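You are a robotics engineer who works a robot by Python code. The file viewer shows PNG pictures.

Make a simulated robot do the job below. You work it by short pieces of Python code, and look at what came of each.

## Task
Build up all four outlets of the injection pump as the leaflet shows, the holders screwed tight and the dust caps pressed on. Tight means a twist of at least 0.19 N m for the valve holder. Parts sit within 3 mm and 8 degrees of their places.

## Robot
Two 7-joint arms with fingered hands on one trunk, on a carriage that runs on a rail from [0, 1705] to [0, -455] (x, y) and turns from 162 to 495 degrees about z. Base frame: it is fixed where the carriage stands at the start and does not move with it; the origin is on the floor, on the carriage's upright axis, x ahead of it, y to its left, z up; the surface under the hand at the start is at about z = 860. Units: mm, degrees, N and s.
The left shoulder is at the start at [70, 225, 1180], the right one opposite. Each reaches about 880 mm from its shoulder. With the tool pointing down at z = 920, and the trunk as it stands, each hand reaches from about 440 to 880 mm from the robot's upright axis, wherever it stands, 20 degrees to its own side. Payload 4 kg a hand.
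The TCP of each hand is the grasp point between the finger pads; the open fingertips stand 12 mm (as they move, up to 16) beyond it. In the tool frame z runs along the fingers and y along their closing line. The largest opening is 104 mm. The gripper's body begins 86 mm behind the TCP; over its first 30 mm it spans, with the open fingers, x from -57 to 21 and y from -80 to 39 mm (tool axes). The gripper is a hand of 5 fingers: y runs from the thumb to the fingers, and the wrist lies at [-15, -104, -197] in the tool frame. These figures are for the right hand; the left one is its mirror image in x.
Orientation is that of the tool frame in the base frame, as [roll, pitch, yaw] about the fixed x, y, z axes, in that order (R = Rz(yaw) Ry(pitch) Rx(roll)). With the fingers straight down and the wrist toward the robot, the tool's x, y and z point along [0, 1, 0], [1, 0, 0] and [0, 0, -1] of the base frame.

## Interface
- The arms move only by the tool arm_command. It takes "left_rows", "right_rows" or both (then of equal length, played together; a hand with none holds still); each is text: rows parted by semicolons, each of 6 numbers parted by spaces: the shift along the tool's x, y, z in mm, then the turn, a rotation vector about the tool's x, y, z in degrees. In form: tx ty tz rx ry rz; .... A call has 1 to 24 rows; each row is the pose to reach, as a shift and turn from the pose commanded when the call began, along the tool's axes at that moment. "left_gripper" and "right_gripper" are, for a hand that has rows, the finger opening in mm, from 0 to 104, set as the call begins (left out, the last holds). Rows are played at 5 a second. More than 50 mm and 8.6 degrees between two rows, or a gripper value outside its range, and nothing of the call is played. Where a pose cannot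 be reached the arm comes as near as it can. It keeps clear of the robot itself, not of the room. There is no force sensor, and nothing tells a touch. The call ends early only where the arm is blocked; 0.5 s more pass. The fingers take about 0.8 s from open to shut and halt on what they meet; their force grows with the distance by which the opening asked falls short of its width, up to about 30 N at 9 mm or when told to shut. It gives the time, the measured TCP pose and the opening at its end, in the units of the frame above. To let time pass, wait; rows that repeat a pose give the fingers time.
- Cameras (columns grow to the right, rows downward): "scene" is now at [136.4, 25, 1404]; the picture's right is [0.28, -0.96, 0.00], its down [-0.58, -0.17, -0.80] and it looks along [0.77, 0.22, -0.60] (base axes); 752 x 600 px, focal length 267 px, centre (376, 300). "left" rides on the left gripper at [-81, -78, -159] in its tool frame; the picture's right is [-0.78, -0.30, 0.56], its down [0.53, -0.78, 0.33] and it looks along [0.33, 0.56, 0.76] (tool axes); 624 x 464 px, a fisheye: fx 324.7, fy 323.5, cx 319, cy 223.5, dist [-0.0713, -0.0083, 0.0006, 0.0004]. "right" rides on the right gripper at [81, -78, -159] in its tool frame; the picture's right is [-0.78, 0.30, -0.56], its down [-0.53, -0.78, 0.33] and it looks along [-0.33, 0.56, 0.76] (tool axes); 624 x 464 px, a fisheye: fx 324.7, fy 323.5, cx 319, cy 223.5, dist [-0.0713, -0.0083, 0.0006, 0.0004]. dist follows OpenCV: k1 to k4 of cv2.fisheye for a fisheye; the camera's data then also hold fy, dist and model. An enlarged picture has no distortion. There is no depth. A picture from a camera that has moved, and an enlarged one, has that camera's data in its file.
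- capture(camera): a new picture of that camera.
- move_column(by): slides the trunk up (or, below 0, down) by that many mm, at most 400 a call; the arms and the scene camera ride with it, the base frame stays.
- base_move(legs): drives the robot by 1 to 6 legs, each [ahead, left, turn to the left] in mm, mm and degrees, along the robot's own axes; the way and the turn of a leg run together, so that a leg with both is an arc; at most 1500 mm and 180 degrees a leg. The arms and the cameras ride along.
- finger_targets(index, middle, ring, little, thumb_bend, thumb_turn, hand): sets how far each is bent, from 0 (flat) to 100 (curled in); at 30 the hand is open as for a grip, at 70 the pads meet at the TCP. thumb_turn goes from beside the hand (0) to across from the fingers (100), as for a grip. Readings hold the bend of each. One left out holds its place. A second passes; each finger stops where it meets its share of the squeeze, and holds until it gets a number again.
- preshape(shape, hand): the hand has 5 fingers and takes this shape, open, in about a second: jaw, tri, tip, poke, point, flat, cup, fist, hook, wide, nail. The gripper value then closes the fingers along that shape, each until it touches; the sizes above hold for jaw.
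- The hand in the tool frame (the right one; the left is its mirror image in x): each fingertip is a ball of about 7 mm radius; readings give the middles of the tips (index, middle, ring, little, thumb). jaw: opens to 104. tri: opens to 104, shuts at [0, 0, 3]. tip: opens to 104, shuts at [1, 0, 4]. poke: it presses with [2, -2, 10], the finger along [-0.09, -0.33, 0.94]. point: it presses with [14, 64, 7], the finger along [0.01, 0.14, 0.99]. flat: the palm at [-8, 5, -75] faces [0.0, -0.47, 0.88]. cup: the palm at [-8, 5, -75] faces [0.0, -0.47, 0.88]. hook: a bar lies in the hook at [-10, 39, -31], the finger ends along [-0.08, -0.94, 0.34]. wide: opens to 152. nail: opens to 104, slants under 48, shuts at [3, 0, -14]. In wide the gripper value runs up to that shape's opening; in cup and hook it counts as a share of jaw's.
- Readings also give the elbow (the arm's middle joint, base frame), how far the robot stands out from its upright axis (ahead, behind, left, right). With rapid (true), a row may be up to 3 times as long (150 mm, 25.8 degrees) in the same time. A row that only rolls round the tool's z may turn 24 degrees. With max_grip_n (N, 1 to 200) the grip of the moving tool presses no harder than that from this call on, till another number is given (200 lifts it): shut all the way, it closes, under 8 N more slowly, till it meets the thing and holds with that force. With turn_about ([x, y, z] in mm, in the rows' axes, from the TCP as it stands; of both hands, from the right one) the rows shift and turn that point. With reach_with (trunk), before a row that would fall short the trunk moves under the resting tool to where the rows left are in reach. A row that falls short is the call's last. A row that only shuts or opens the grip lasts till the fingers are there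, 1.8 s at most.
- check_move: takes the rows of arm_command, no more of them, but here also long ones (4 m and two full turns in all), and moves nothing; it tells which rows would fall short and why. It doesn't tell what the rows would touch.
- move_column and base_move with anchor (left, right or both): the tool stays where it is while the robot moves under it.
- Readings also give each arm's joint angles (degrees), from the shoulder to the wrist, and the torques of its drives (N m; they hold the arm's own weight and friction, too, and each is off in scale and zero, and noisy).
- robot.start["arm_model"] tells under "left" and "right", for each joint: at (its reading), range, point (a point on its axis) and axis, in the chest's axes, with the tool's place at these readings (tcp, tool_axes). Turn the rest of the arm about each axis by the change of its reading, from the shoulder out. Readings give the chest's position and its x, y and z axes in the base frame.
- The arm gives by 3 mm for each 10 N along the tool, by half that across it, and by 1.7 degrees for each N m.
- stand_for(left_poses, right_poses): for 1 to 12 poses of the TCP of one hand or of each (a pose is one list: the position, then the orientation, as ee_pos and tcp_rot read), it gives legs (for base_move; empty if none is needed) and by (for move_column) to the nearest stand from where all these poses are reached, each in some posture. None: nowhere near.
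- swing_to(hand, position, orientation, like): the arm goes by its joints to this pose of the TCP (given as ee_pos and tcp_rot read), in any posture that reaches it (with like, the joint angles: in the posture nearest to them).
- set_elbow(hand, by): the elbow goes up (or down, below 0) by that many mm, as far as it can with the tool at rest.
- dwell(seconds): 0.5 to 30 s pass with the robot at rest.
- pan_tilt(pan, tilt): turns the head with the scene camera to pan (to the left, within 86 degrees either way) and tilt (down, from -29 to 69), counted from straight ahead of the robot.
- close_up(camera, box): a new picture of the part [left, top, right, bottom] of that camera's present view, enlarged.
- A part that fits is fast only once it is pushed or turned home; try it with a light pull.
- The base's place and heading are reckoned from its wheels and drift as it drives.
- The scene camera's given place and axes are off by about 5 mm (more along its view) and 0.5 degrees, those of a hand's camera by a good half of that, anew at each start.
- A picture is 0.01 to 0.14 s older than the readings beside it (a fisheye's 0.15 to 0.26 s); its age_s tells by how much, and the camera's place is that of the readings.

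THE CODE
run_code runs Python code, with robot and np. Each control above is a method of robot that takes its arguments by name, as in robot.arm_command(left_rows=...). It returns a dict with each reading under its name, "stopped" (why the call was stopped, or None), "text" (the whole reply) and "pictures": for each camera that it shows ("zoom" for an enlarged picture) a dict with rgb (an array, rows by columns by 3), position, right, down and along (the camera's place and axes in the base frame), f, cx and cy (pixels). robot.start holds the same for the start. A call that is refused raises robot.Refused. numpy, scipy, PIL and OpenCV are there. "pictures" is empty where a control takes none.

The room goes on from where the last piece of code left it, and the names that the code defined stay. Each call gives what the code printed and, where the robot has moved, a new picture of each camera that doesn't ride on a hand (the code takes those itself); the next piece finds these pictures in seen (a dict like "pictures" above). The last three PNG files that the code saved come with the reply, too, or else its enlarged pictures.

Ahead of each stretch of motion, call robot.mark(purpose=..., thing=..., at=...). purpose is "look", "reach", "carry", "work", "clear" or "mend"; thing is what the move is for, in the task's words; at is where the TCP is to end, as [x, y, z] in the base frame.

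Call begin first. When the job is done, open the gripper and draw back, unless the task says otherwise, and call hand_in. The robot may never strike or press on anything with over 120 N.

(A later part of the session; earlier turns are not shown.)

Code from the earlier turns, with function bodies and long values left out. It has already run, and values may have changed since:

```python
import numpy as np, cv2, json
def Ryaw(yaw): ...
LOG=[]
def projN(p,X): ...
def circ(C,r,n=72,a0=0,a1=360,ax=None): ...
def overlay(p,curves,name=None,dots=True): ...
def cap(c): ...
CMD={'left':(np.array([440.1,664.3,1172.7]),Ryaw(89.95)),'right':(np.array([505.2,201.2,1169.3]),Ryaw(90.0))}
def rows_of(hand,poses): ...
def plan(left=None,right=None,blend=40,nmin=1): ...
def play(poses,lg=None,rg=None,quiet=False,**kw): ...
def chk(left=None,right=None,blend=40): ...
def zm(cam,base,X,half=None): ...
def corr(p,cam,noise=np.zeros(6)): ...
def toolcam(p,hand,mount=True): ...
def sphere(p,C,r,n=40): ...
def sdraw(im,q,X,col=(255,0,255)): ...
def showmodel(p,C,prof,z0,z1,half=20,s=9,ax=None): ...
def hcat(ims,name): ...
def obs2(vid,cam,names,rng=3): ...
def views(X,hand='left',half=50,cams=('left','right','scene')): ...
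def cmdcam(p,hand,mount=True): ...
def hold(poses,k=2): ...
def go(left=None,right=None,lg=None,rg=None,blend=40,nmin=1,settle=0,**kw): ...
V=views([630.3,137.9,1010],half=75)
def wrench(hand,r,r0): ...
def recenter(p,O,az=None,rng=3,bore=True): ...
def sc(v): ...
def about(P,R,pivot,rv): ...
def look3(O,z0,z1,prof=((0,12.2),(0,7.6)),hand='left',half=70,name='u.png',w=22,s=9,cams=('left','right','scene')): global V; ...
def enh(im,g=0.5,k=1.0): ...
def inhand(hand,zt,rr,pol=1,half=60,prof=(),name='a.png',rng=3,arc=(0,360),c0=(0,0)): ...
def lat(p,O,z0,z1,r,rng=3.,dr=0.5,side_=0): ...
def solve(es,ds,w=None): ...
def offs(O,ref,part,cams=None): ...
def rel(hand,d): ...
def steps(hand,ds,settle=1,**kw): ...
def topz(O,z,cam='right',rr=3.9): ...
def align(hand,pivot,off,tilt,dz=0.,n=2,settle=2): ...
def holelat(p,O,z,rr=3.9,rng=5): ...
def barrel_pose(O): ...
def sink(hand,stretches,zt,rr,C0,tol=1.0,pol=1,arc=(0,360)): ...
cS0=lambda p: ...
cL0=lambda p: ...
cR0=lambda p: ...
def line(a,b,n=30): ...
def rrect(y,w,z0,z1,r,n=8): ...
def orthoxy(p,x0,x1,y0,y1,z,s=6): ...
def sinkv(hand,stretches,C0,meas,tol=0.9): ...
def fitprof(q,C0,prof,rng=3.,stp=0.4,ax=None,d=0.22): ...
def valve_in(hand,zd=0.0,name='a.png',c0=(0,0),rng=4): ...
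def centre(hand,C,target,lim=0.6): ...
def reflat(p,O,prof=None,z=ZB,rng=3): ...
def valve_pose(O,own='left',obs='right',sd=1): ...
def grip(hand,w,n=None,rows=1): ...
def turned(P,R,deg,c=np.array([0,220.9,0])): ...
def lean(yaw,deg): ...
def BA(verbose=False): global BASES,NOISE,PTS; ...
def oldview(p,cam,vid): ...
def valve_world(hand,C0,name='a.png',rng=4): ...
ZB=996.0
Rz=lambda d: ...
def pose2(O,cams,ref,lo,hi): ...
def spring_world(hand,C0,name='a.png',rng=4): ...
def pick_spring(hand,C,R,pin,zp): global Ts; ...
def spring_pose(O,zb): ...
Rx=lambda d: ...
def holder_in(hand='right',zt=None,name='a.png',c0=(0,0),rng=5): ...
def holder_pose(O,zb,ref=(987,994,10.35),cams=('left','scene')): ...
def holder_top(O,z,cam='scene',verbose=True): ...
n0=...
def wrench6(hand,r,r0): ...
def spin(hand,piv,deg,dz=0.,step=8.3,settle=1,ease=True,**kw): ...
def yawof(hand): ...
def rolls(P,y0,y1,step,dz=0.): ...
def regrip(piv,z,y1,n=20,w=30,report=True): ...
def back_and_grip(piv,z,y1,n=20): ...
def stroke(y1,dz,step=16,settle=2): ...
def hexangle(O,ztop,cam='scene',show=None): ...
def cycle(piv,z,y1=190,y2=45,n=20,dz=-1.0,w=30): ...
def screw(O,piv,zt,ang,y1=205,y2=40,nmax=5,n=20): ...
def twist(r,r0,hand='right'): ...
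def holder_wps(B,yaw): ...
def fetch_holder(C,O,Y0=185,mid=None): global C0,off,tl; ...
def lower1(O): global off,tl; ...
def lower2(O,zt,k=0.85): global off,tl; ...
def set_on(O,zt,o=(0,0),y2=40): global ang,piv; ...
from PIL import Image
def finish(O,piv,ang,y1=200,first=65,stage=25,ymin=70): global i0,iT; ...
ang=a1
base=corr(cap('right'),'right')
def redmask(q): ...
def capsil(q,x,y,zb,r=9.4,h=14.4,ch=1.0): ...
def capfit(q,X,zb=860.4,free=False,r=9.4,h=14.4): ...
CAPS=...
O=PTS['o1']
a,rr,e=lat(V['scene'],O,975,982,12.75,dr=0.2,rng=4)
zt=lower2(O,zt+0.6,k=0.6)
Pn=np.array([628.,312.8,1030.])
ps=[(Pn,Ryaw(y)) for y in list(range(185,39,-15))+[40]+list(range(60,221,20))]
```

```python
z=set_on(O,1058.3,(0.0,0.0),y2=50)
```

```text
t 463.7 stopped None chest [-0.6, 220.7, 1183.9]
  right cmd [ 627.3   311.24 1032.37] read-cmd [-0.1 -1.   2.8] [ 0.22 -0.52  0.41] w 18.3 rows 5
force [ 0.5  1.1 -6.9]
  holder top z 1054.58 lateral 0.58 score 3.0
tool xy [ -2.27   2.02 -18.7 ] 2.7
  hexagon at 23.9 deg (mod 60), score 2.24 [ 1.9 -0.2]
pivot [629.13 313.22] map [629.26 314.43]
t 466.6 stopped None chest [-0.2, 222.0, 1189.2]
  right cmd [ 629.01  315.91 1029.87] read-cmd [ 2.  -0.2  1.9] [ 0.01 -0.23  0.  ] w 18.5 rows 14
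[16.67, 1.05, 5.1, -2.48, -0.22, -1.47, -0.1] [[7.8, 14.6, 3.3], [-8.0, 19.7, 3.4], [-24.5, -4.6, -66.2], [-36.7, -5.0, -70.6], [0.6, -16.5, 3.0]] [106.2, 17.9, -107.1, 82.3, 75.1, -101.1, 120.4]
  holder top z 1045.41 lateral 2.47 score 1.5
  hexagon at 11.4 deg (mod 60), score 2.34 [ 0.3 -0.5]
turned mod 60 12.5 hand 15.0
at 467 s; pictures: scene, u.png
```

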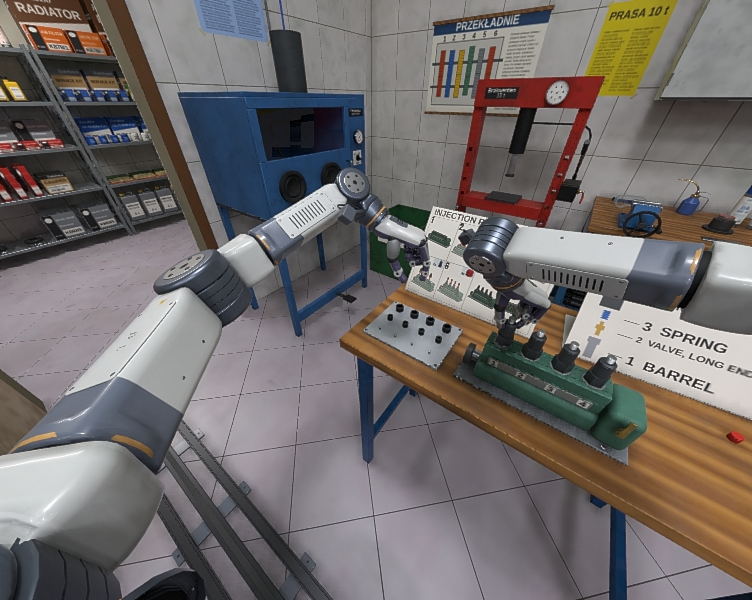

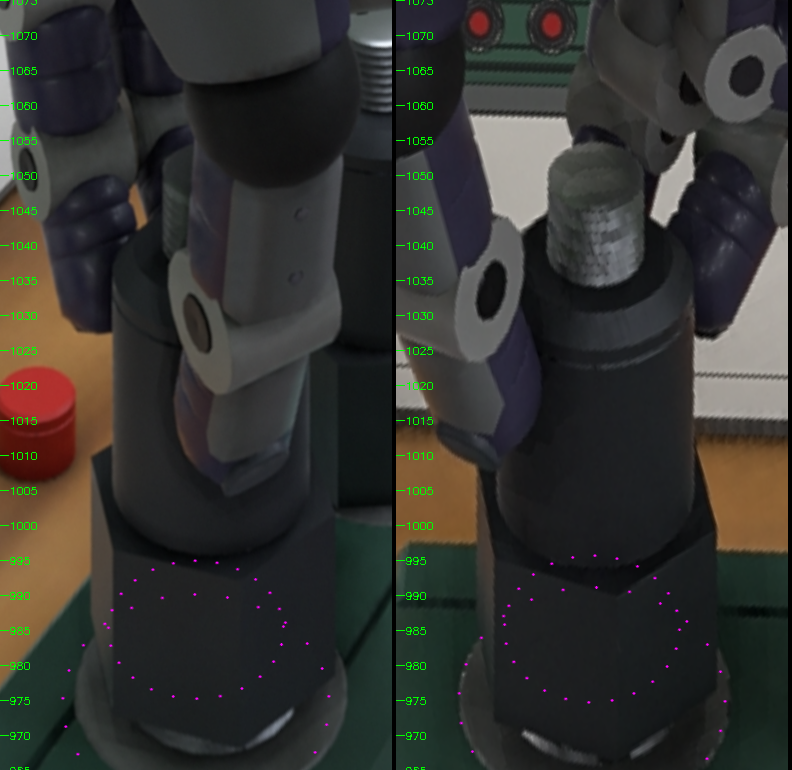

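```python
print(holder_top(O,1050))
piv=np.array([628.7,313.0])
zt,ang=screw(O,piv,1050.0,ang,y1=220,y2=50,nmax=7)
print(zt)
look3(O,965,1075,prof=[(0,12.5),(-10,19)],hand='right',half=80,w=28,s=7,cams=('left','scene'))
```

```text
holder top z 1050.43 lateral 0.66 score 3.0
1050.4319761303523
t 470.3 stopped None chest [0.6, 221.6, 1184.6]
  right cmd [ 628.7  313.  1030.7] read-cmd [-1.1 -0.5  1.4] [0.59 0.23 0.4 ] w 28.5 rows 12
t 474.2 stopped None chest [1.1, 221.4, 1186.0]
  right cmd [ 628.7  313.  1029.7] read-cmd [1.1 0.4 0.6] [ 0.09 -0.21 -0.2 ] w 18.9 rows 17
  torques [17.56, 0.78, 5.97, -2.28, -0.35, -1.2, -0.01] tips [[9.0, 15.8, 4.7], [-9.1, 17.4, 3.8], [1.7, -18.0, 3.2]]
  hexagon at 23.2 deg (mod 60), score 1.77 [ 0.8 -0.5]
stroke 0 turned mod 60: 48.2 dev -1.8
t 477.8 stopped None chest [0.1, 221.2, 1190.8]
  right cmd [ 628.7   313.   1029.99] read-cmd [-0.1  0.2  0. ] [0.29 0.12 0.2 ] w 29.8 rows 12
t 481.6 stopped None chest [0.3, 221.8, 1188.6]
  right cmd [ 628.7   313.   1028.99] read-cmd [0.4 0.6 0.6] [ 0.09 -0.21  0.1 ] w 19.0 rows 17
  torques [16.69, 0.65, 5.7, -2.26, -0.29, -1.28, -0.07] tips [[8.8, 16.4, 4.7], [-9.1, 16.3, 3.8], [1.5, -18.0, 2.9]]
  hexagon at 31.5 deg (mod 60), score 1.42 [ 0.8 -0.4]
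stroke 1 turned mod 60: 51.7 dev 1.7
t 485.3 stopped None chest [-0.4, 221.2, 1186.1]
  right cmd [ 628.7   313.   1029.28] read-cmd [ 1.3 -1.9  1.9] [ 0.56 -0.05  0.3 ] w 29.5 rows 12
t 489.0 stopped None chest [1.2, 221.8, 1188.3]
  right cmd [ 628.7   313.   1028.28] read-cmd [ 1.2 -0.8  0.8] [-0.03 -0.5  -0.1 ] w 19.1 rows 17
  torques [16.9, 0.94, 5.49, -2.32, -0.22, -1.48, -0.11] tips [[8.9, 15.9, 3.9], [-8.1, 16.9, 4.2], [0.4, -17.9, 3.0]]
  hexagon at 44.7 deg (mod 60), score 1.62 [ 0.6 -0.5]
stroke 2 turned mod 60: 46.8 dev -3.2
t 492.6 stopped None chest [-0.4, 220.5, 1192.1]
  right cmd [ 628.7   313.   1028.58] read-cmd [-0.8 -1.3 -0.1] [ 0.21 -0.09  0.5 ] w 29.0 rows 12
t 496.9 stopped None chest [1.0, 222.2, 1193.0]
  right cmd [ 628.7   313.   1027.58] read-cmd [ 1.4 -0.4 -0.1] [ 0.1  -0.35 -0.1 ] w 19.1 rows 17
  torques [18.06, 0.84, 6.15, -2.17, -0.34, -1.56, -0.07] tips [[9.1, 16.0, 3.9], [-7.7, 16.6, 3.6], [-1.3, -18.0, 2.7]]
  hexagon at 57.9 deg (mod 60), score 2.07 [ 0.8 -0.5]
stroke 3 turned mod 60: 46.8 dev -3.2
t 500.5 stopped None chest [0.4, 221.7, 1191.6]
  right cmd [ 628.7   313.   1027.87] read-cmd [-0.2 -1.5  0.4] [ 0.41 -0.18  0.3 ] w 29.3 rows 12
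t 504.3 stopped None chest [-0.4, 221.6, 1191.6]
  right cmd [ 628.7   313.   1026.87] read-cmd [ 1.  -0.4  0.2] [ 0.19 -0.55  0.1 ] w 18.8 rows 17
  torques [17.06, 0.66, 5.82, -2.06, -0.11, -1.46, -0.14] tips [[9.5, 15.9, 4.0], [-9.3, 17.8, 4.4], [0.5, -17.9, 2.7]]
  hexagon at 9.0 deg (mod 60), score 1.95 [ 0.9 -0.6]
stroke 4 turned mod 60: 48.9 dev -1.1
t 507.9 stopped None chest [0.0, 220.5, 1182.9]
  right cmd [ 628.7   313.   1027.16] read-cmd [-0.2 -2.2  0. ] [0.64 0.02 0.2 ] w 29.8 rows 12
t 511.7 stopped None chest [0.4, 221.4, 1181.3]
  right cmd [ 628.7   313.   1026.16] read-cmd [2.5 0.2 1.3] [ 0.22 -0.83  0.1 ] w 18.8 rows 17
  torques [16.3, 0.11, 5.65, -1.87, 0.05, -1.13, -0.1] tips [[8.7, 14.9, 3.2], [-9.2, 17.8, 4.0], [0.4, -19.3, 2.3]]
  hexagon at 19.3 deg (mod 60), score 1.79 [ 0.9 -0.5]
stroke 5 turned mod 60: 49.7 dev -0.3
t 515.4 stopped None chest [-0.1, 221.4, 1176.6]
  right cmd [ 628.7   313.   1026.45] read-cmd [-0.1 -1.   0.9] [0.58 0.09 0.2 ] w 30.1 rows 12
t 519.5 stopped None chest [0.3, 222.1, 1178.0]
  right cmd [ 628.7   313.   1025.45] read-cmd [ 1.  -0.2  1. ] [ 0.22 -0.05  0.1 ] w 18.8 rows 17
  torques [17.21, 0.06, 6.28, -1.71, -0.23, -0.97, -0.01] tips [[9.6, 14.7, 4.5], [-10.9, 14.7, 4.5], [1.8, -18.0, 2.3]]
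  hexagon at 4.9 deg (mod 60), score 1.64 [-0.6  1.7]
stroke 6 turned mod 60: 14.3 dev 24.3
1045.0416666666672
at 520 s; pictures: scene, u.png
```

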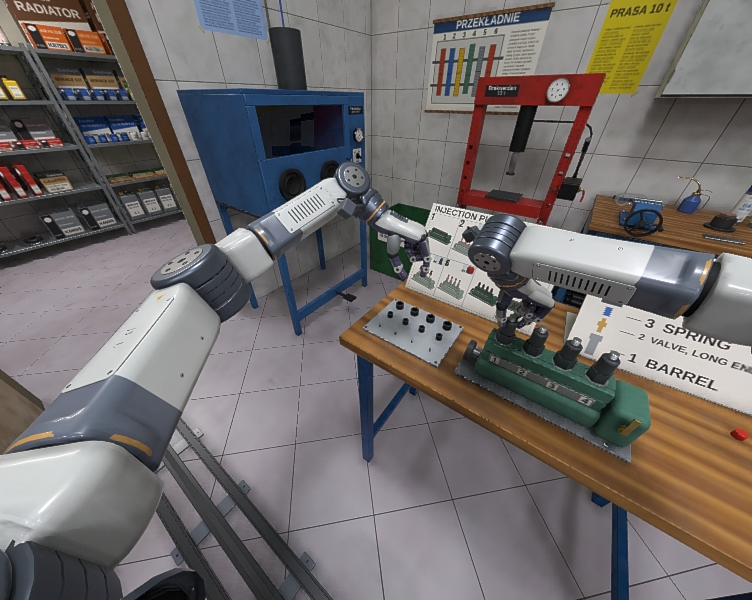

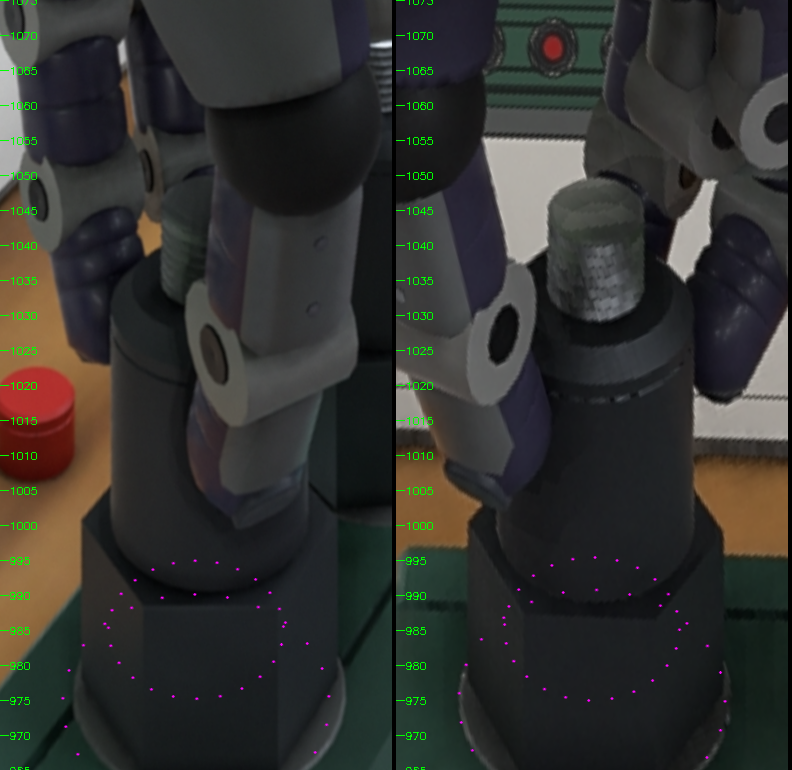

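```python
ang=finish(O,piv,30.0,y1=220,first=100,stage=20,ymin=62)
look3(O,965,1075,prof=[(0,12.5),(-10,19)],hand='right',half=80,w=28,s=7,cams=('left','scene'))
```

```text
t 523.2 stopped None chest [-0.8, 220.7, 1176.8]
  right cmd [ 628.7  313.  1025.5] read-cmd [-0.4 -1.3  0.1] [ 0.41 -0.18  0.1 ] w 30.0 rows 12
t 527.0 stopped None chest [0.1, 222.4, 1172.8]
  right cmd [ 628.7  313.  1025.5] read-cmd [ 1.3  0.5 -0.7] [ 0.2  -0.35  0.4 ] w 15.7 rows 15
  hexagon at 42.5 deg (mod 60), score 1.80 [ 1.3 -0.7]
  yaw 120 dev 7.5 thumb [1.7, -19.1, 3.2] torques [17.55, 0.79, 7.83, -2.77, -0.78, -0.41, -0.02]
t 528.0 stopped None chest [1.1, 221.9, 1176.4]
  right cmd [ 628.7  313.  1025.5] read-cmd [ 0.9  2.4 -0.6] [ 0.35 -0.24  0.4 ] w 15.2 rows 5
  hexagon at 59.1 deg (mod 60), score 1.52 [-1.4  0.7]
  yaw 100 dev 23.4 thumb [-1.3, -16.9, 2.8] torques [17.64, 1.87, 7.07, -3.1, -0.96, -1.31, -0.06]
t 529.2 stopped None chest [1.1, 222.0, 1176.4]
  right cmd [ 628.7  313.  1025.5] read-cmd [2.  1.8 0. ] [ 0.21 -0.54  0.9 ] w 15.3 rows 5
  hexagon at 4.8 deg (mod 60), score 1.60 [-1.  -1.9]
  yaw 80 dev -25.7 thumb [-4.3, -17.2, 2.4] torques [17.97, 3.02, 6.47, -2.92, -0.75, -1.96, -0.02]
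at 529 s; pictures: scene, u.png
```

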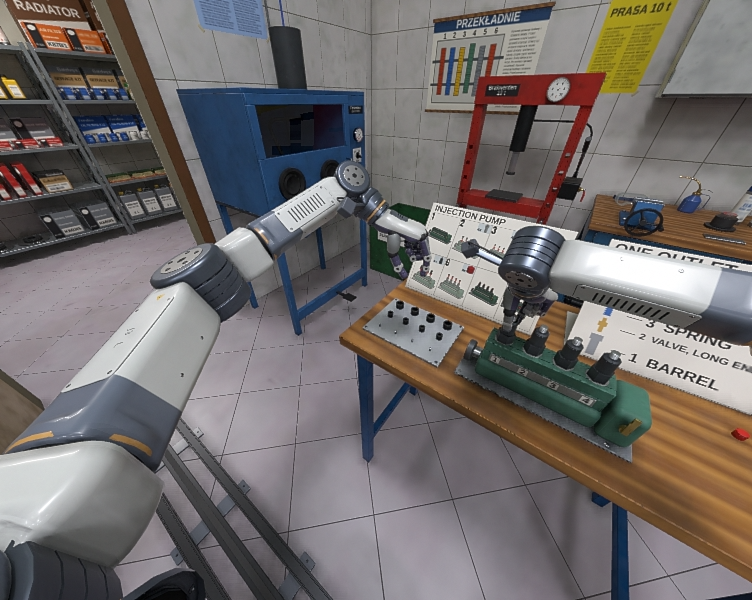

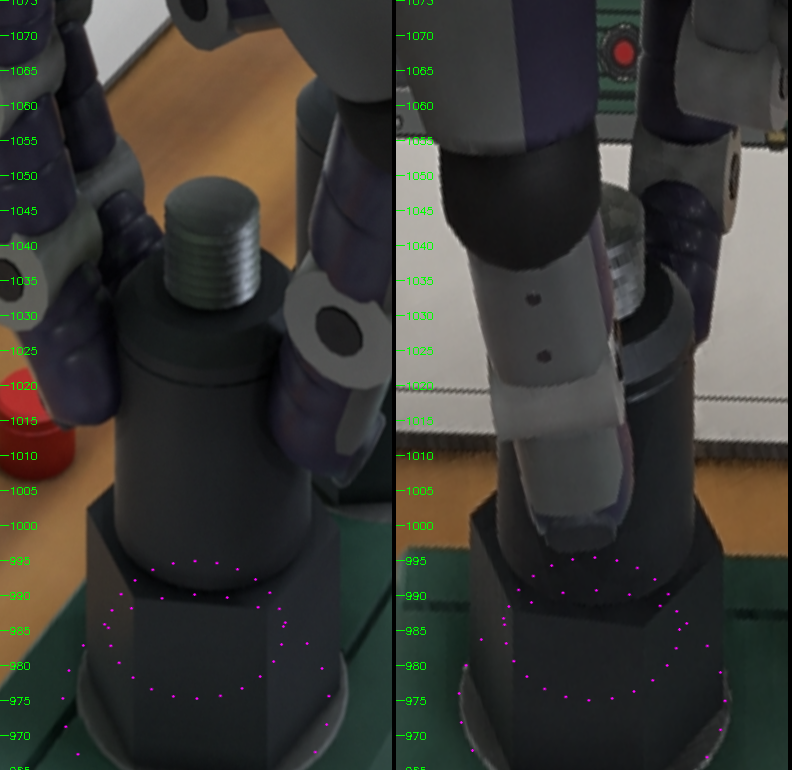

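```python
Pn=CMD['right'][0].copy()
r=play(hold({'right':rolls(Pn,80,63,9)},2),quiet=True); iT=len(LOG)-1
print(r['right_joint torques'],r['right_fingertips'],r['right_joint angles'])
look3(O,965,1075,prof=[(0,12.5),(-10,19)],hand='right',half=80,w=28,s=7,cams=('left','scene'),name='u0.png')
robot.mark(purpose='clear',thing='valve holder on outlet 1',at=[float(piv[0]),float(piv[1]),1075.])
r=grip('right',32,None,1); print(twist(LOG[iT],LOG[-1]), LOG[iT]['right_tcp_rot'], LOG[-1]['right_tcp_rot'], r['right_joint torques']); holder_top(O,1045)
look3(O,965,1075,prof=[(0,12.5),(-10,19)],hand='right',half=80,w=28,s=7,cams=('left','scene'))
```

```text
t 530.4 stopped None chest [1.5, 222.2, 1177.0]
  right cmd [ 628.7  313.  1025.5] read-cmd [ 0.6  2.7 -0.9] [ 0.36 -0.4   0.9 ] w 15.1 rows 5
[17.52, 2.18, 6.16, -2.09, -0.07, -2.56, 0.04] [[9.3, 13.5, 4.6], [-11.4, 17.3, 3.8], [-25.5, -3.9, -65.6], [-37.4, -5.5, -71.8], [-4.3, -17.2, 2.4]] [101.8, 24.2, -98.7, 89.7, 65.7, -99.1, 109.5]
t 531.8 stopped None chest [-1.2, 220.4, 1177.2]
  right cmd [ 628.7  313.  1025.5] read-cmd [-1.  -0.7 -0.2] [ 0.31 -0.05  0.3 ] w 33.7 rows 1
[[9.5, 23.3, 3.3], [-9.9, 23.7, 4.3], [-25.5, -5.7, -57.5], [-37.4, -7.5, -63.3], [0.1, -24.2, 2.5]] [58.0, 57.0, 96.0, 97.0, 56.0, 100.0]
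(array([-9. , -2. , -3.1]), np.float64(-0.41), np.float64(0.04)) [179.8, -0.5, 63.9] [-179.9, -0.3, 63.3] [17.44, 0.64, 6.71, -2.25, -0.82, -0.35, 0.05]
  holder top z 1044.87 lateral 0.56 score 3.2
at 532 s; pictures: scene, u0.png, u.png
```

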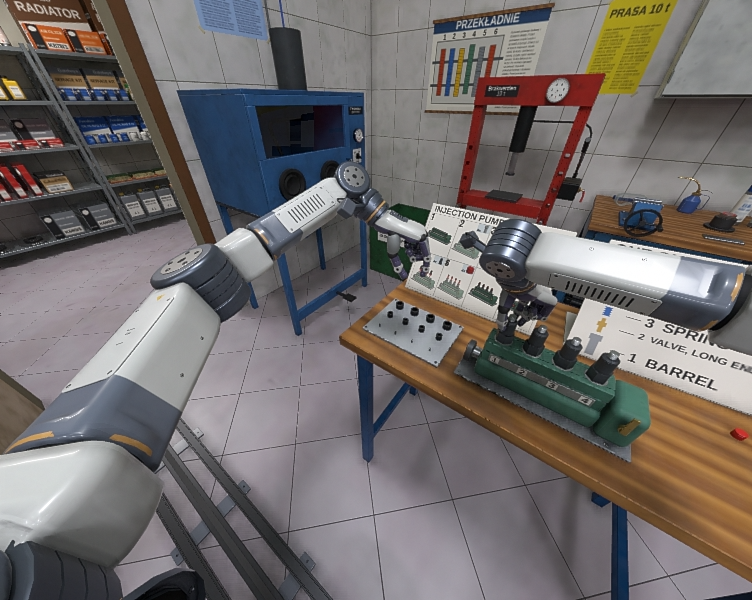

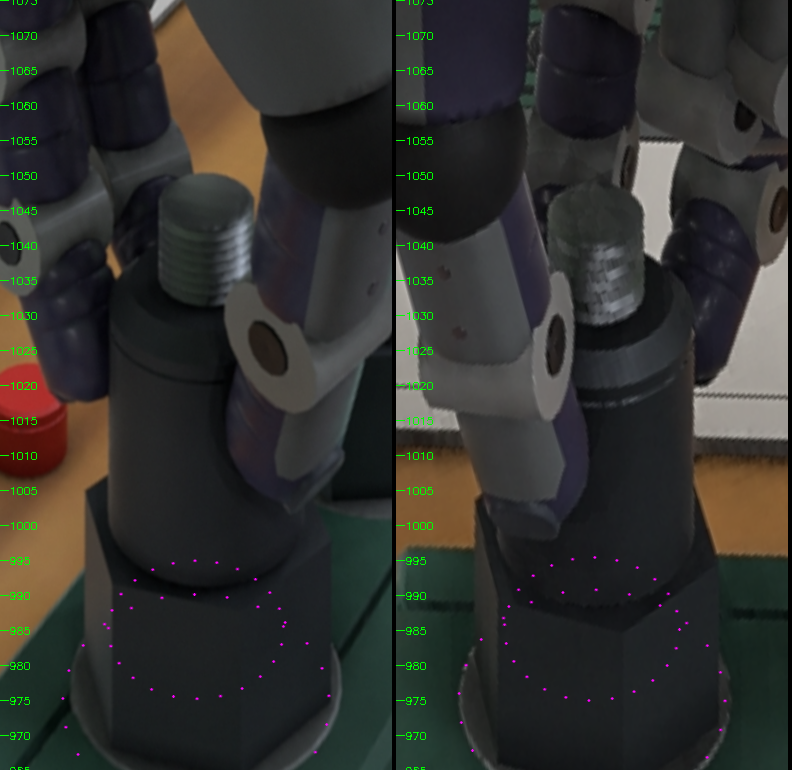

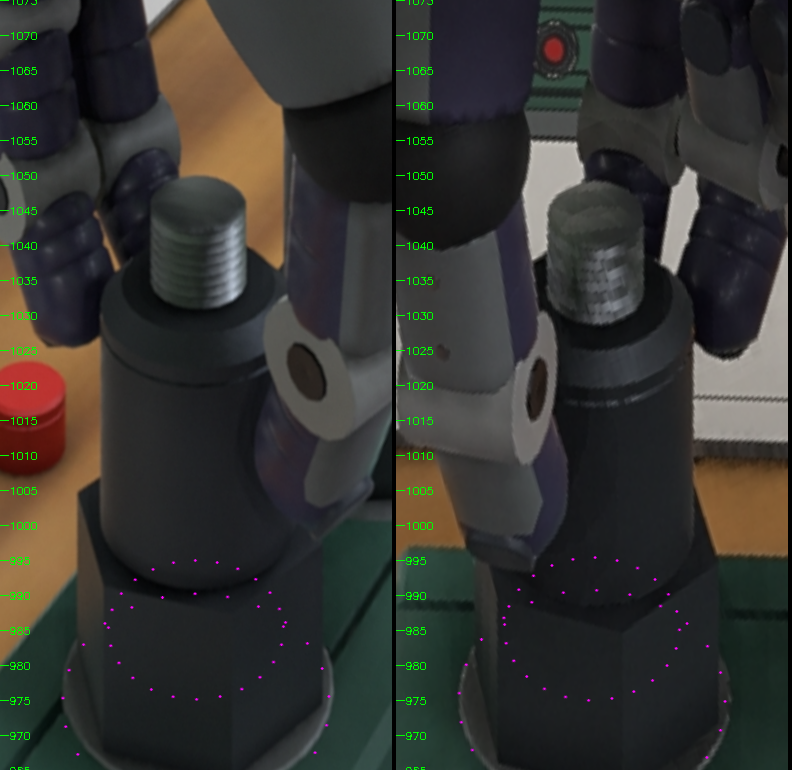

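```python
def onplane(p,uv,z):
    from scipy.optimize import least_squares
    o=least_squares(lambda v:projN(p,np.array([[v[0],v[1],z]]))[0]-np.array(uv,float),[780.,100.]); return o.x
for uv in [(168,143),(230,181),(300,219),(100,93)]: print(uv,onplane(base,uv,860.4).round(1))
ps=corr(cap('scene'),'scene')
for uv in [(752,415),(700,396),(650,379)]: print(uv,onplane(ps,uv,860.4).round(1))
SPH=[('cam',(81,-78,-165),27),('brk',(40,-90,-185),22),('wrist',(-15,-104,-197),52),('w2',(-15,-70,-150),42),('heel',(-8,-42,-105),30),('palm',(-30,-10,-105),30),('thb',(0,-38,-60),20),('thk',(0,-34,-22),12),('tht',(0,-23,3),8),
     ('idx',(9,23,4),8),('mid',(-9,23,4),8),('idk',(9,38,-30),12),('mik',(-11,38,-30),12),('knu',(5,35,-80),18),('rng',(-28,15,-55),22),('lit',(-44,10,-65),18)]
def boxd(X,lo,hi): return np.linalg.norm(np.maximum(0,np.maximum(np.array(lo)-X,X-np.array(hi))))
def obst(X):
    d={}
    for k in ('o1','o2','o3','o4'):
        rr=np.linalg.norm(X[:2]-PTS[k][:2]); d[k]=min(np.hypot(max(0,rr-r),max(0,X[2]-z)) for r,z in ((18.5,1000),(14,1033),(9.3,1048)))
    d['block']=boxd(X,(604,108,860),(656,345,975)); d['bulge']=boxd(X,(590,108,860),(670,345,920)); d['gov']=boxd(X,(592,45,860),(674,108,975))
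    n=np.array([-270,0,130.]); n/=np.linalg.norm(n); d['leaf']=(X-[818,0,860])@n
    return d
def clearance(poses,skip=0):
    out={}
    for i,(P,R) in enumerate(poses):
        if i<skip: continue
        for n,c,r in SPH:
            for k,d in obst(P+R@np.array(c,float)).items():
                if d-r<out.get((n,k),(1e9,))[0]: out[(n,k)]=(round(d-r,1),i)
    print(sorted([(v,k) for k,v in out.items()])[:7])
ZC=874.2
def cap_wps(k,yaw,mid):
    P,R=CMD['right']; B=CAPS[k]
    return [([P[0],P[1],1078],R,22)]+mid+[([B[0],B[1],950],yaw),([B[0],B[1],ZC],yaw,18)]
wps=cap_wps('cA',168,[([735,190,1065],160)])
poses,n=plan(None,wps,[14,50,25]); clearance(poses['right'],3); chk(right=wps,blend=[14,50,25])
```

```text
(168, 143) [825.5 175. ]
(230, 181) [829.1 115.3]
(300, 219) [836.7  49.4]
(100, 93) [826.9 259.6]
(752, 415) [ 850.  -179.1]
(700, 396) [847.2 -97. ]
(650, 379) [839.5  -7.4]
[((np.float64(15.7), 7), ('tht', 'o2')), ((np.float64(18.1), 4), ('tht', 'o1')), ((np.float64(20.9), 23), ('lit', 'leaf')), ((np.float64(25.8), 23), ('rng', 'leaf')), ((np.float64(26.0), 23), ('cam', 'o4')), ((np.float64(26.9), 3), ('idx', 'o1')), ((np.float64(29.4), 23), ('mid', 'leaf'))]
rows 24
every row is in reach
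right fingertips at the last pose, as now bent (base frame): [[765.0, 174.0, 871.0], [783.0, 171.0, 871.0], [792.0, 139.0, 931.0], [803.0, 134.0, 938.0], [764.0, 126.0, 871.0]]
at 532 s; pictures: scene
```

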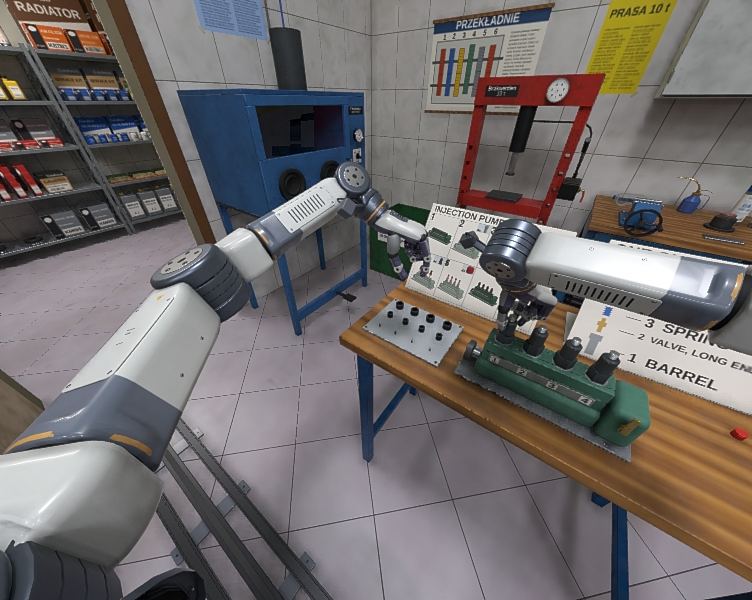

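```python
def cap_tool(zb,name='a.png',half=60):
    """the cap in the right tool frame; zb = tool z of its lower rim"""
    b=toolcam(cap('right'),'right'); q=toolcam(zm('right',b,[0,0,zb-7],half),'right')
    C,s=fitprof(q,[0,0,zb-14.7],[(0,8.35,None,1,1),(1.0,9.27,None,1,1),(14.7,9.2,50,1,1)],6)
    print('  cap in tool',C.round(2),'score %.1f'%s)
    if name: overlay(q,[circ(C,8.35,40),circ(C+[0,0,1],9.27,40),circ(C+[0,0,14.7],9.2,40)],name)
    return C,q
B=CAPS['cA']; wps[-1]=([B[0],B[1],893],168,22)
robot.mark(purpose='reach',thing='dust cap for outlet 1',at=[float(B[0]),float(B[1]),ZC])
r=go(right=wps,blend=[14,50,25],settle=1)
C,q=cap_tool(r['right_ee_pos'][2]-860.4)
Image.fromarray(cap('right')['rgb']).save('r.png')
```

```text
t 536.8 stopped None chest [-1.3, 220.5, 1177.4]
right [770.0, 150.5, 892.2] [179.9, 0.2, 168.3] w 33.7 q [77.5, 41.0, -79.7, 45.4, 114.5, -64.7, -62.9] elb [464.2, -67.7, 1120.8]
  right cmd [767.8 149.5 893. ] read-cmd [ 2.2  1.  -0.8] [ 0.06 -0.22  0.3 ] w 33.7 rows 23
  cap in tool [ 3.57 -0.22 17.1 ] score 2.6
at 537 s; pictures: scene, a.png, r.png
```

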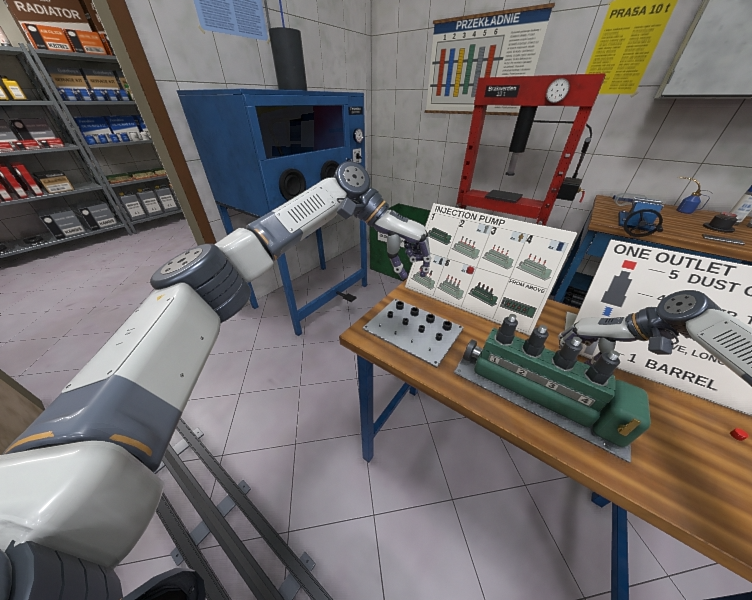

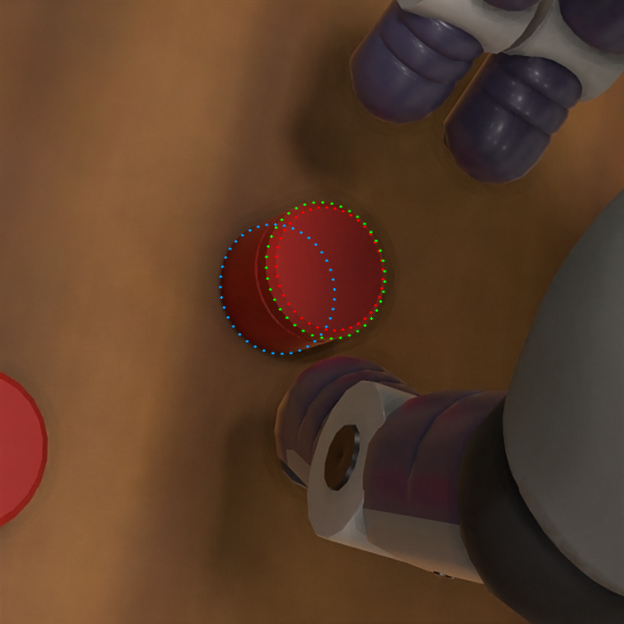

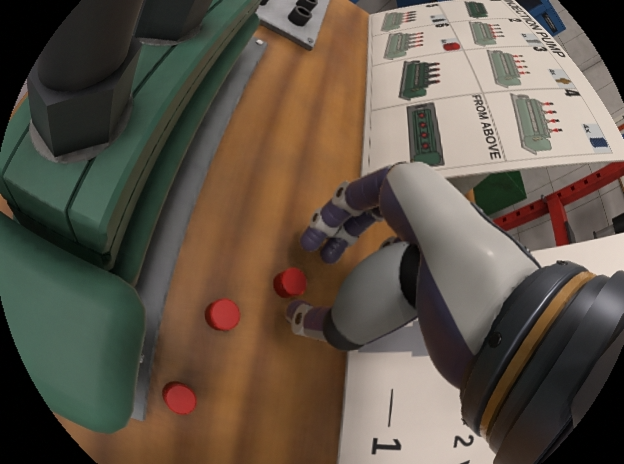

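```python
r=steps('right',[[-1.8,.6,-7],[-2.5,.9,-14],[-2.5,.9,ZC+.5-893]],1,quiet=True)
C,q=cap_tool(r['right_ee_pos'][2]-860.4); print(r['right_fingertips'])
```

```text
t 538.0 stopped None chest [-1.1, 220.6, 1177.4]
  right cmd [765.3 150.4 874.7] read-cmd [0.5 0.5 0.7] [ 0.06 -0.22  0.3 ] w 33.7 rows 4
  cap in tool [-0.38 -0.17  0.3 ] score 2.3
[[9.5, 23.3, 3.3], [-9.9, 23.7, 4.3], [-24.5, -7.4, -55.3], [-36.1, -8.1, -62.5], [0.1, -24.2, 2.5]]
at 538 s; pictures: scene, a.png
```

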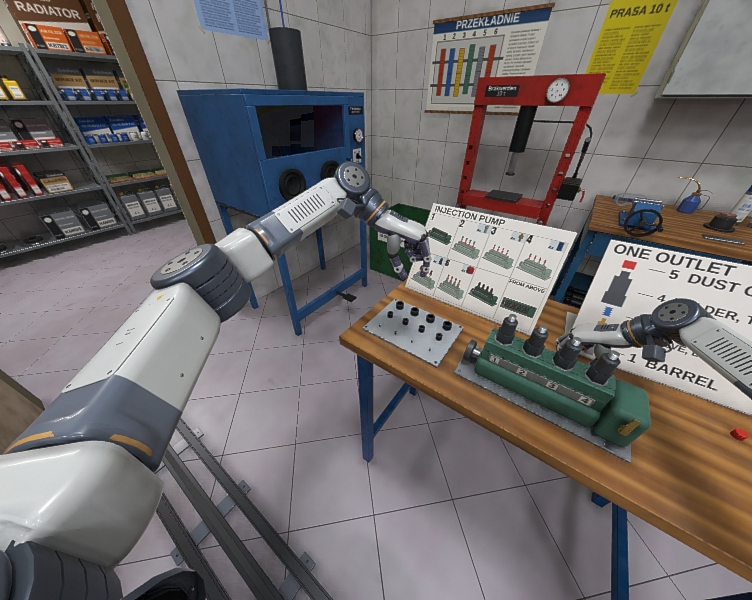

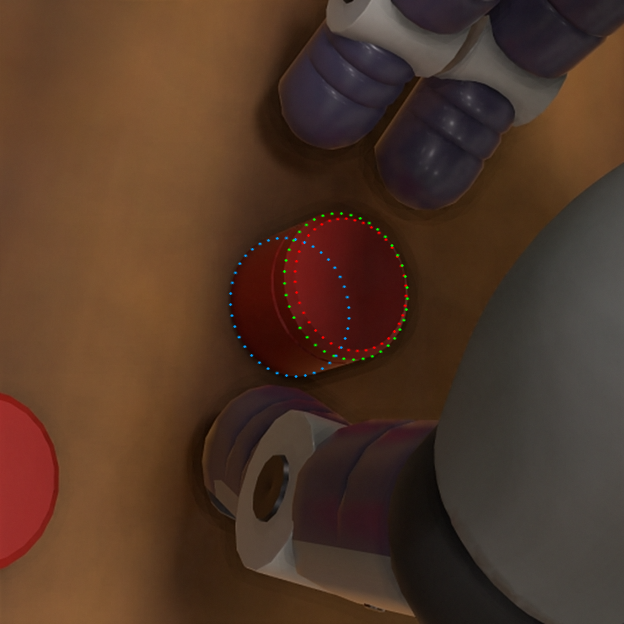

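```python
P,R=CMD['right']
r=play({'right':[(P+[0,0,-1.6],R)]*4},rg=0,max_grip_n=7,quiet=True); print(r['right_fingertips'])
C,q=cap_tool(r['right_ee_pos'][2]-860.4)
```

```text
t 539.3 stopped None chest [-1.0, 220.5, 1177.4]
  right cmd [765.3 150.4 873.1] read-cmd [0.4 0.  1.4] [ 0.06 -0.22  0.3 ] w 10.6 rows 4
[[9.5, 11.2, 4.3], [-9.1, 11.9, 3.2], [-25.3, -6.8, -56.9], [-36.1, -8.6, -63.2], [-0.3, -14.9, 2.4]]
  cap in tool [ 0.42 -1.04 -0.6 ] score 2.3
at 539 s; pictures: scene, a.png
```

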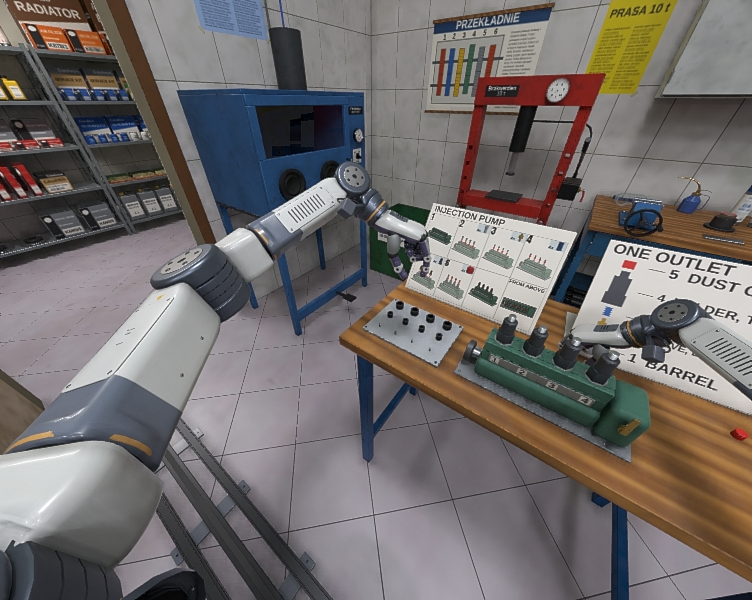

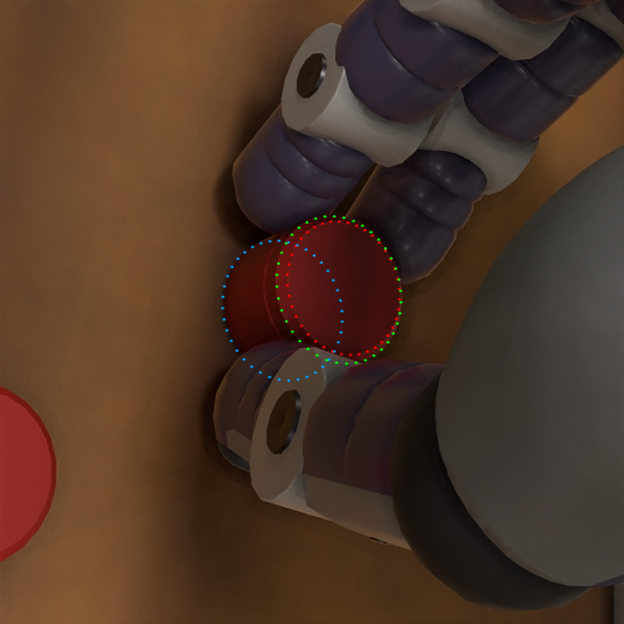

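```python
PIV={'o1':np.array([628.7,313.0]),'o2':np.array([628.0,255.2]),'o3':np.array([628.6,197.3]),'o4':np.array([628.7,139.8])}
def carry_cap(k,C,mid,Y=185,zh=4.5):
    global O,ZB
    O=PTS[k]; P=CMD['right'][0]; y0=yawof('right'); ZB=C[2]+14.7
    H=np.array([*PIV[k],1044.8+zh+ZB])-Ryaw(Y)@[C[0],C[1],0]
    wps=[([P[0],P[1],935],y0,20)]+mid+[([H[0],H[1],1084],Y),(H,Y,12)]; bl=[18]+[45]*len(mid)+[12]
    poses,n=plan(None,wps,bl); clearance(poses['right'][:-3])
    robot.mark(purpose='carry',thing='dust cap to its holder',at=[float(x) for x in H])
    r=go(right=wps,blend=bl,settle=2); print(r['right_fingertips'])
    look3(O,1015,1085,prof=[(1044.8-O[2],6.9),(1033.3-O[2],11.5)],hand='right',half=60,w=24,s=9,cams=('left','right','scene'))
carry_cap('o1',C,[([735,225,1082],178)])
```

```text
[((np.float64(23.7), 10), ('idx', 'o1')), ((np.float64(25.5), 0), ('cam', 'o4')), ((np.float64(26.9), 0), ('lit', 'leaf')), ((np.float64(28.3), 10), ('mid', 'o1')), ((np.float64(29.2), 10), ('tht', 'o2')), ((np.float64(31.7), 0), ('rng', 'leaf')), ((np.float64(35.4), 0), ('mid', 'leaf'))]
t 542.9 stopped None chest [-0.0, 221.0, 1178.4]
right [628.1, 312.9, 1063.6] [179.7, 0.1, -175.0] w 9.8 q [93.2, 37.9, -81.0, 76.2, 112.0, -71.1, -37.8] elb [473.7, -50.6, 1198.2]
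  right cmd [ 629.03  314.07 1063.4 ] read-cmd [-0.9 -1.2  0.2] [ 0.31 -0.07  0.  ] w 9.8 rows 16
[[9.5, 11.2, 4.3], [-7.6, 12.3, 4.3], [-24.6, -4.8, -64.0], [-35.9, -5.4, -69.5], [-0.3, -14.9, 2.4]]
at 543 s; pictures: scene, u.png
```

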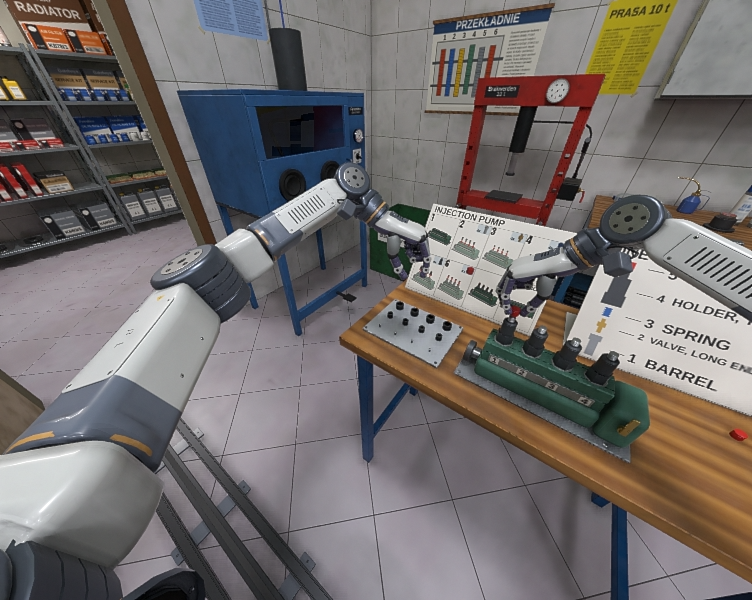

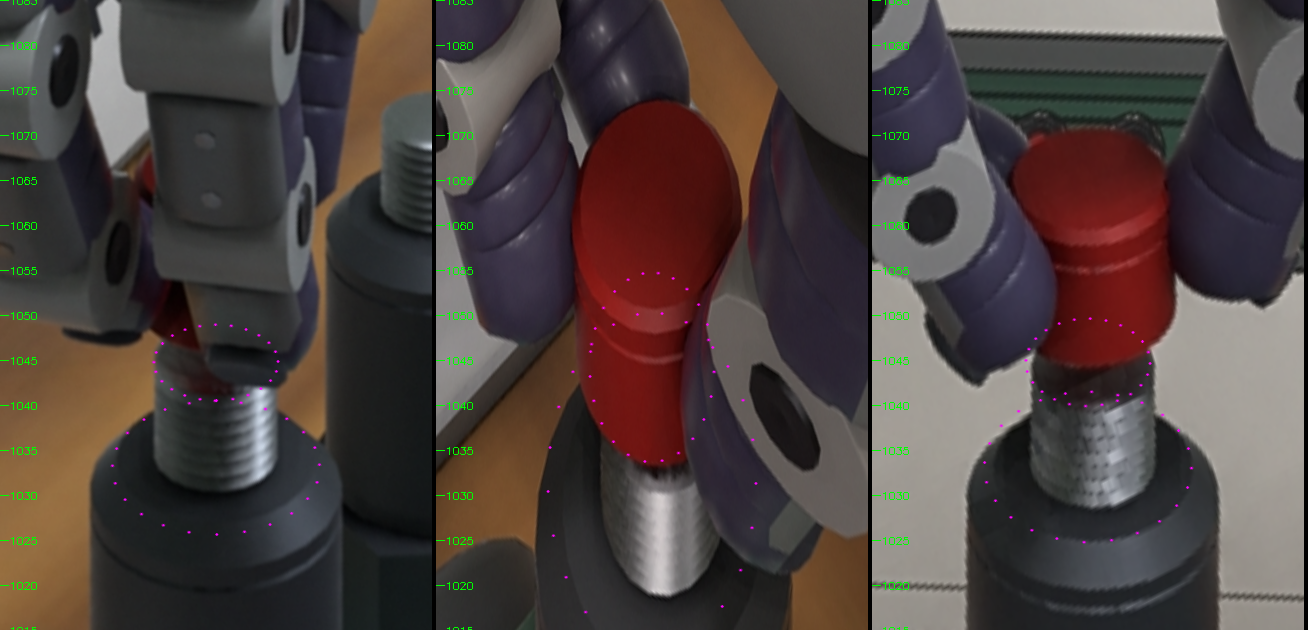

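```python
def slide_cap(off,tilt,dzs):
    global n0
    P,R=CMD['right']; a=np.array([tilt[0],tilt[1],1.]); a/=np.linalg.norm(a); c=np.cross(a,[0,0,1.]); rv=c/max(np.linalg.norm(c),1e-9)*np.degrees(np.arccos(a[2]))
    p,r_=about(P,R,np.array([P[0],P[1],1049.]),rv); n0=len(LOG)-1
    r=play(hold({'right':[(p+[-off[0],-off[1],dz],r_) for dz in dzs]},2),quiet=True)
    print('force',wrench('right',LOG[-1],LOG[n0]).round(1),r['right_fingertips'])
    look3(O,1015,1075,prof=[(1044.8-O[2],6.9),(1033.3-O[2],11.5)],hand='right',half=60,w=24,s=9,cams=('left','right','scene'))
slide_cap((0,0),(0,0.025),[-1.5,-4.5,-8,-11])
```

```text
t 544.2 stopped None chest [-0.1, 221.1, 1178.4]
  right cmd [ 629.03  313.71 1052.4 ] read-cmd [0.8 0.1 0.1] [ 0.3  -0.25  0.1 ] w 10.5 rows 6
force [-0.5 -0.1 -0.1] [[9.5, 11.2, 4.3], [-7.6, 12.3, 4.3], [-24.6, -4.8, -64.0], [-35.9, -5.4, -69.5], [-0.3, -14.9, 2.4]]
at 544 s; pictures: scene, u.png
```

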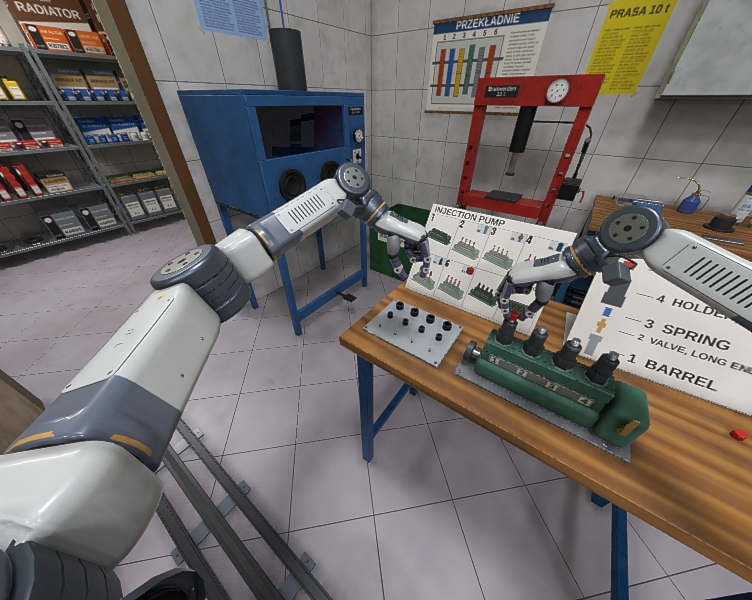

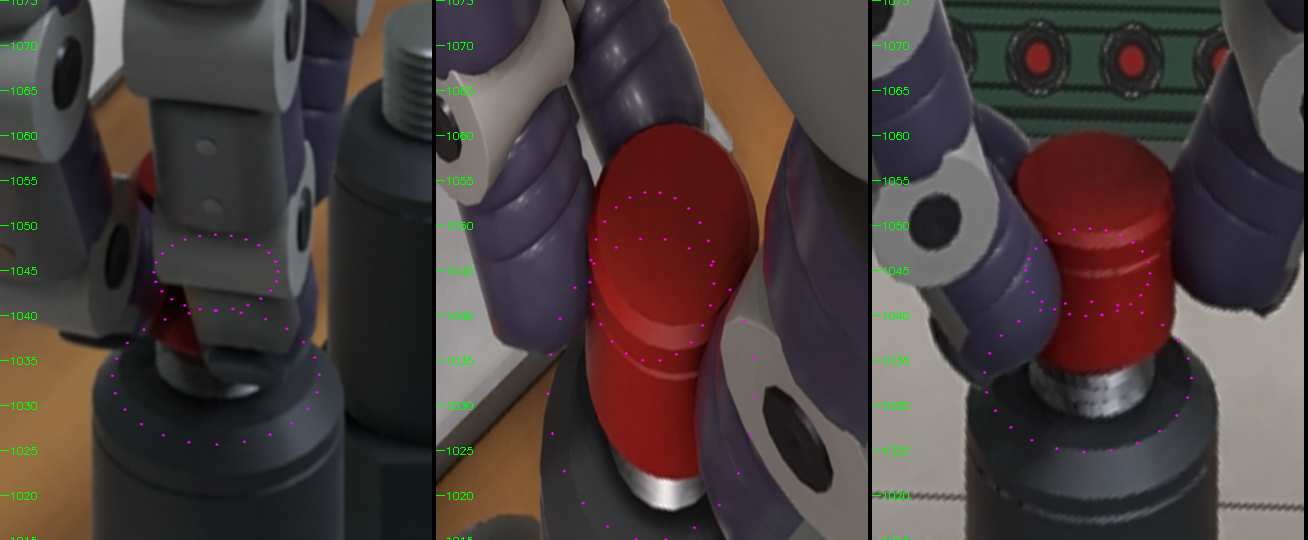

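```python
robot.mark(purpose='work',thing='dust cap: press it home',at=[629.,313.7,1045.])
n0=len(LOG)-1
r=steps('right',[[0,0,0],[0,0,-2],[0,0,-4.5],[0,0,-7]],2,quiet=True,rg=0,max_grip_n=22)
print('force',wrench('right',LOG[-1],LOG[n0]).round(1),r['right_fingertips'])
look3(O,1015,1075,prof=[(1044.8-O[2],6.9),(1033.3-O[2],11.5)],hand='right',half=60,w=24,s=9,cams=('left','right','scene'))
```

```text
t 545.5 stopped None chest [-0.3, 221.0, 1178.4]
  right cmd [ 629.03  313.71 1045.4 ] read-cmd [ 0.6 -1.8  1.3] [ 0.4  -0.24  0.1 ] w 8.6 rows 6
force [-0.7 -0.1 -1.6] [[9.6, 9.8, 4.3], [-7.8, 10.8, 3.5], [-25.6, -3.4, -65.2], [-36.8, -5.6, -70.0], [-0.5, -13.9, 2.9]]
at 546 s; pictures: scene, u.png
```

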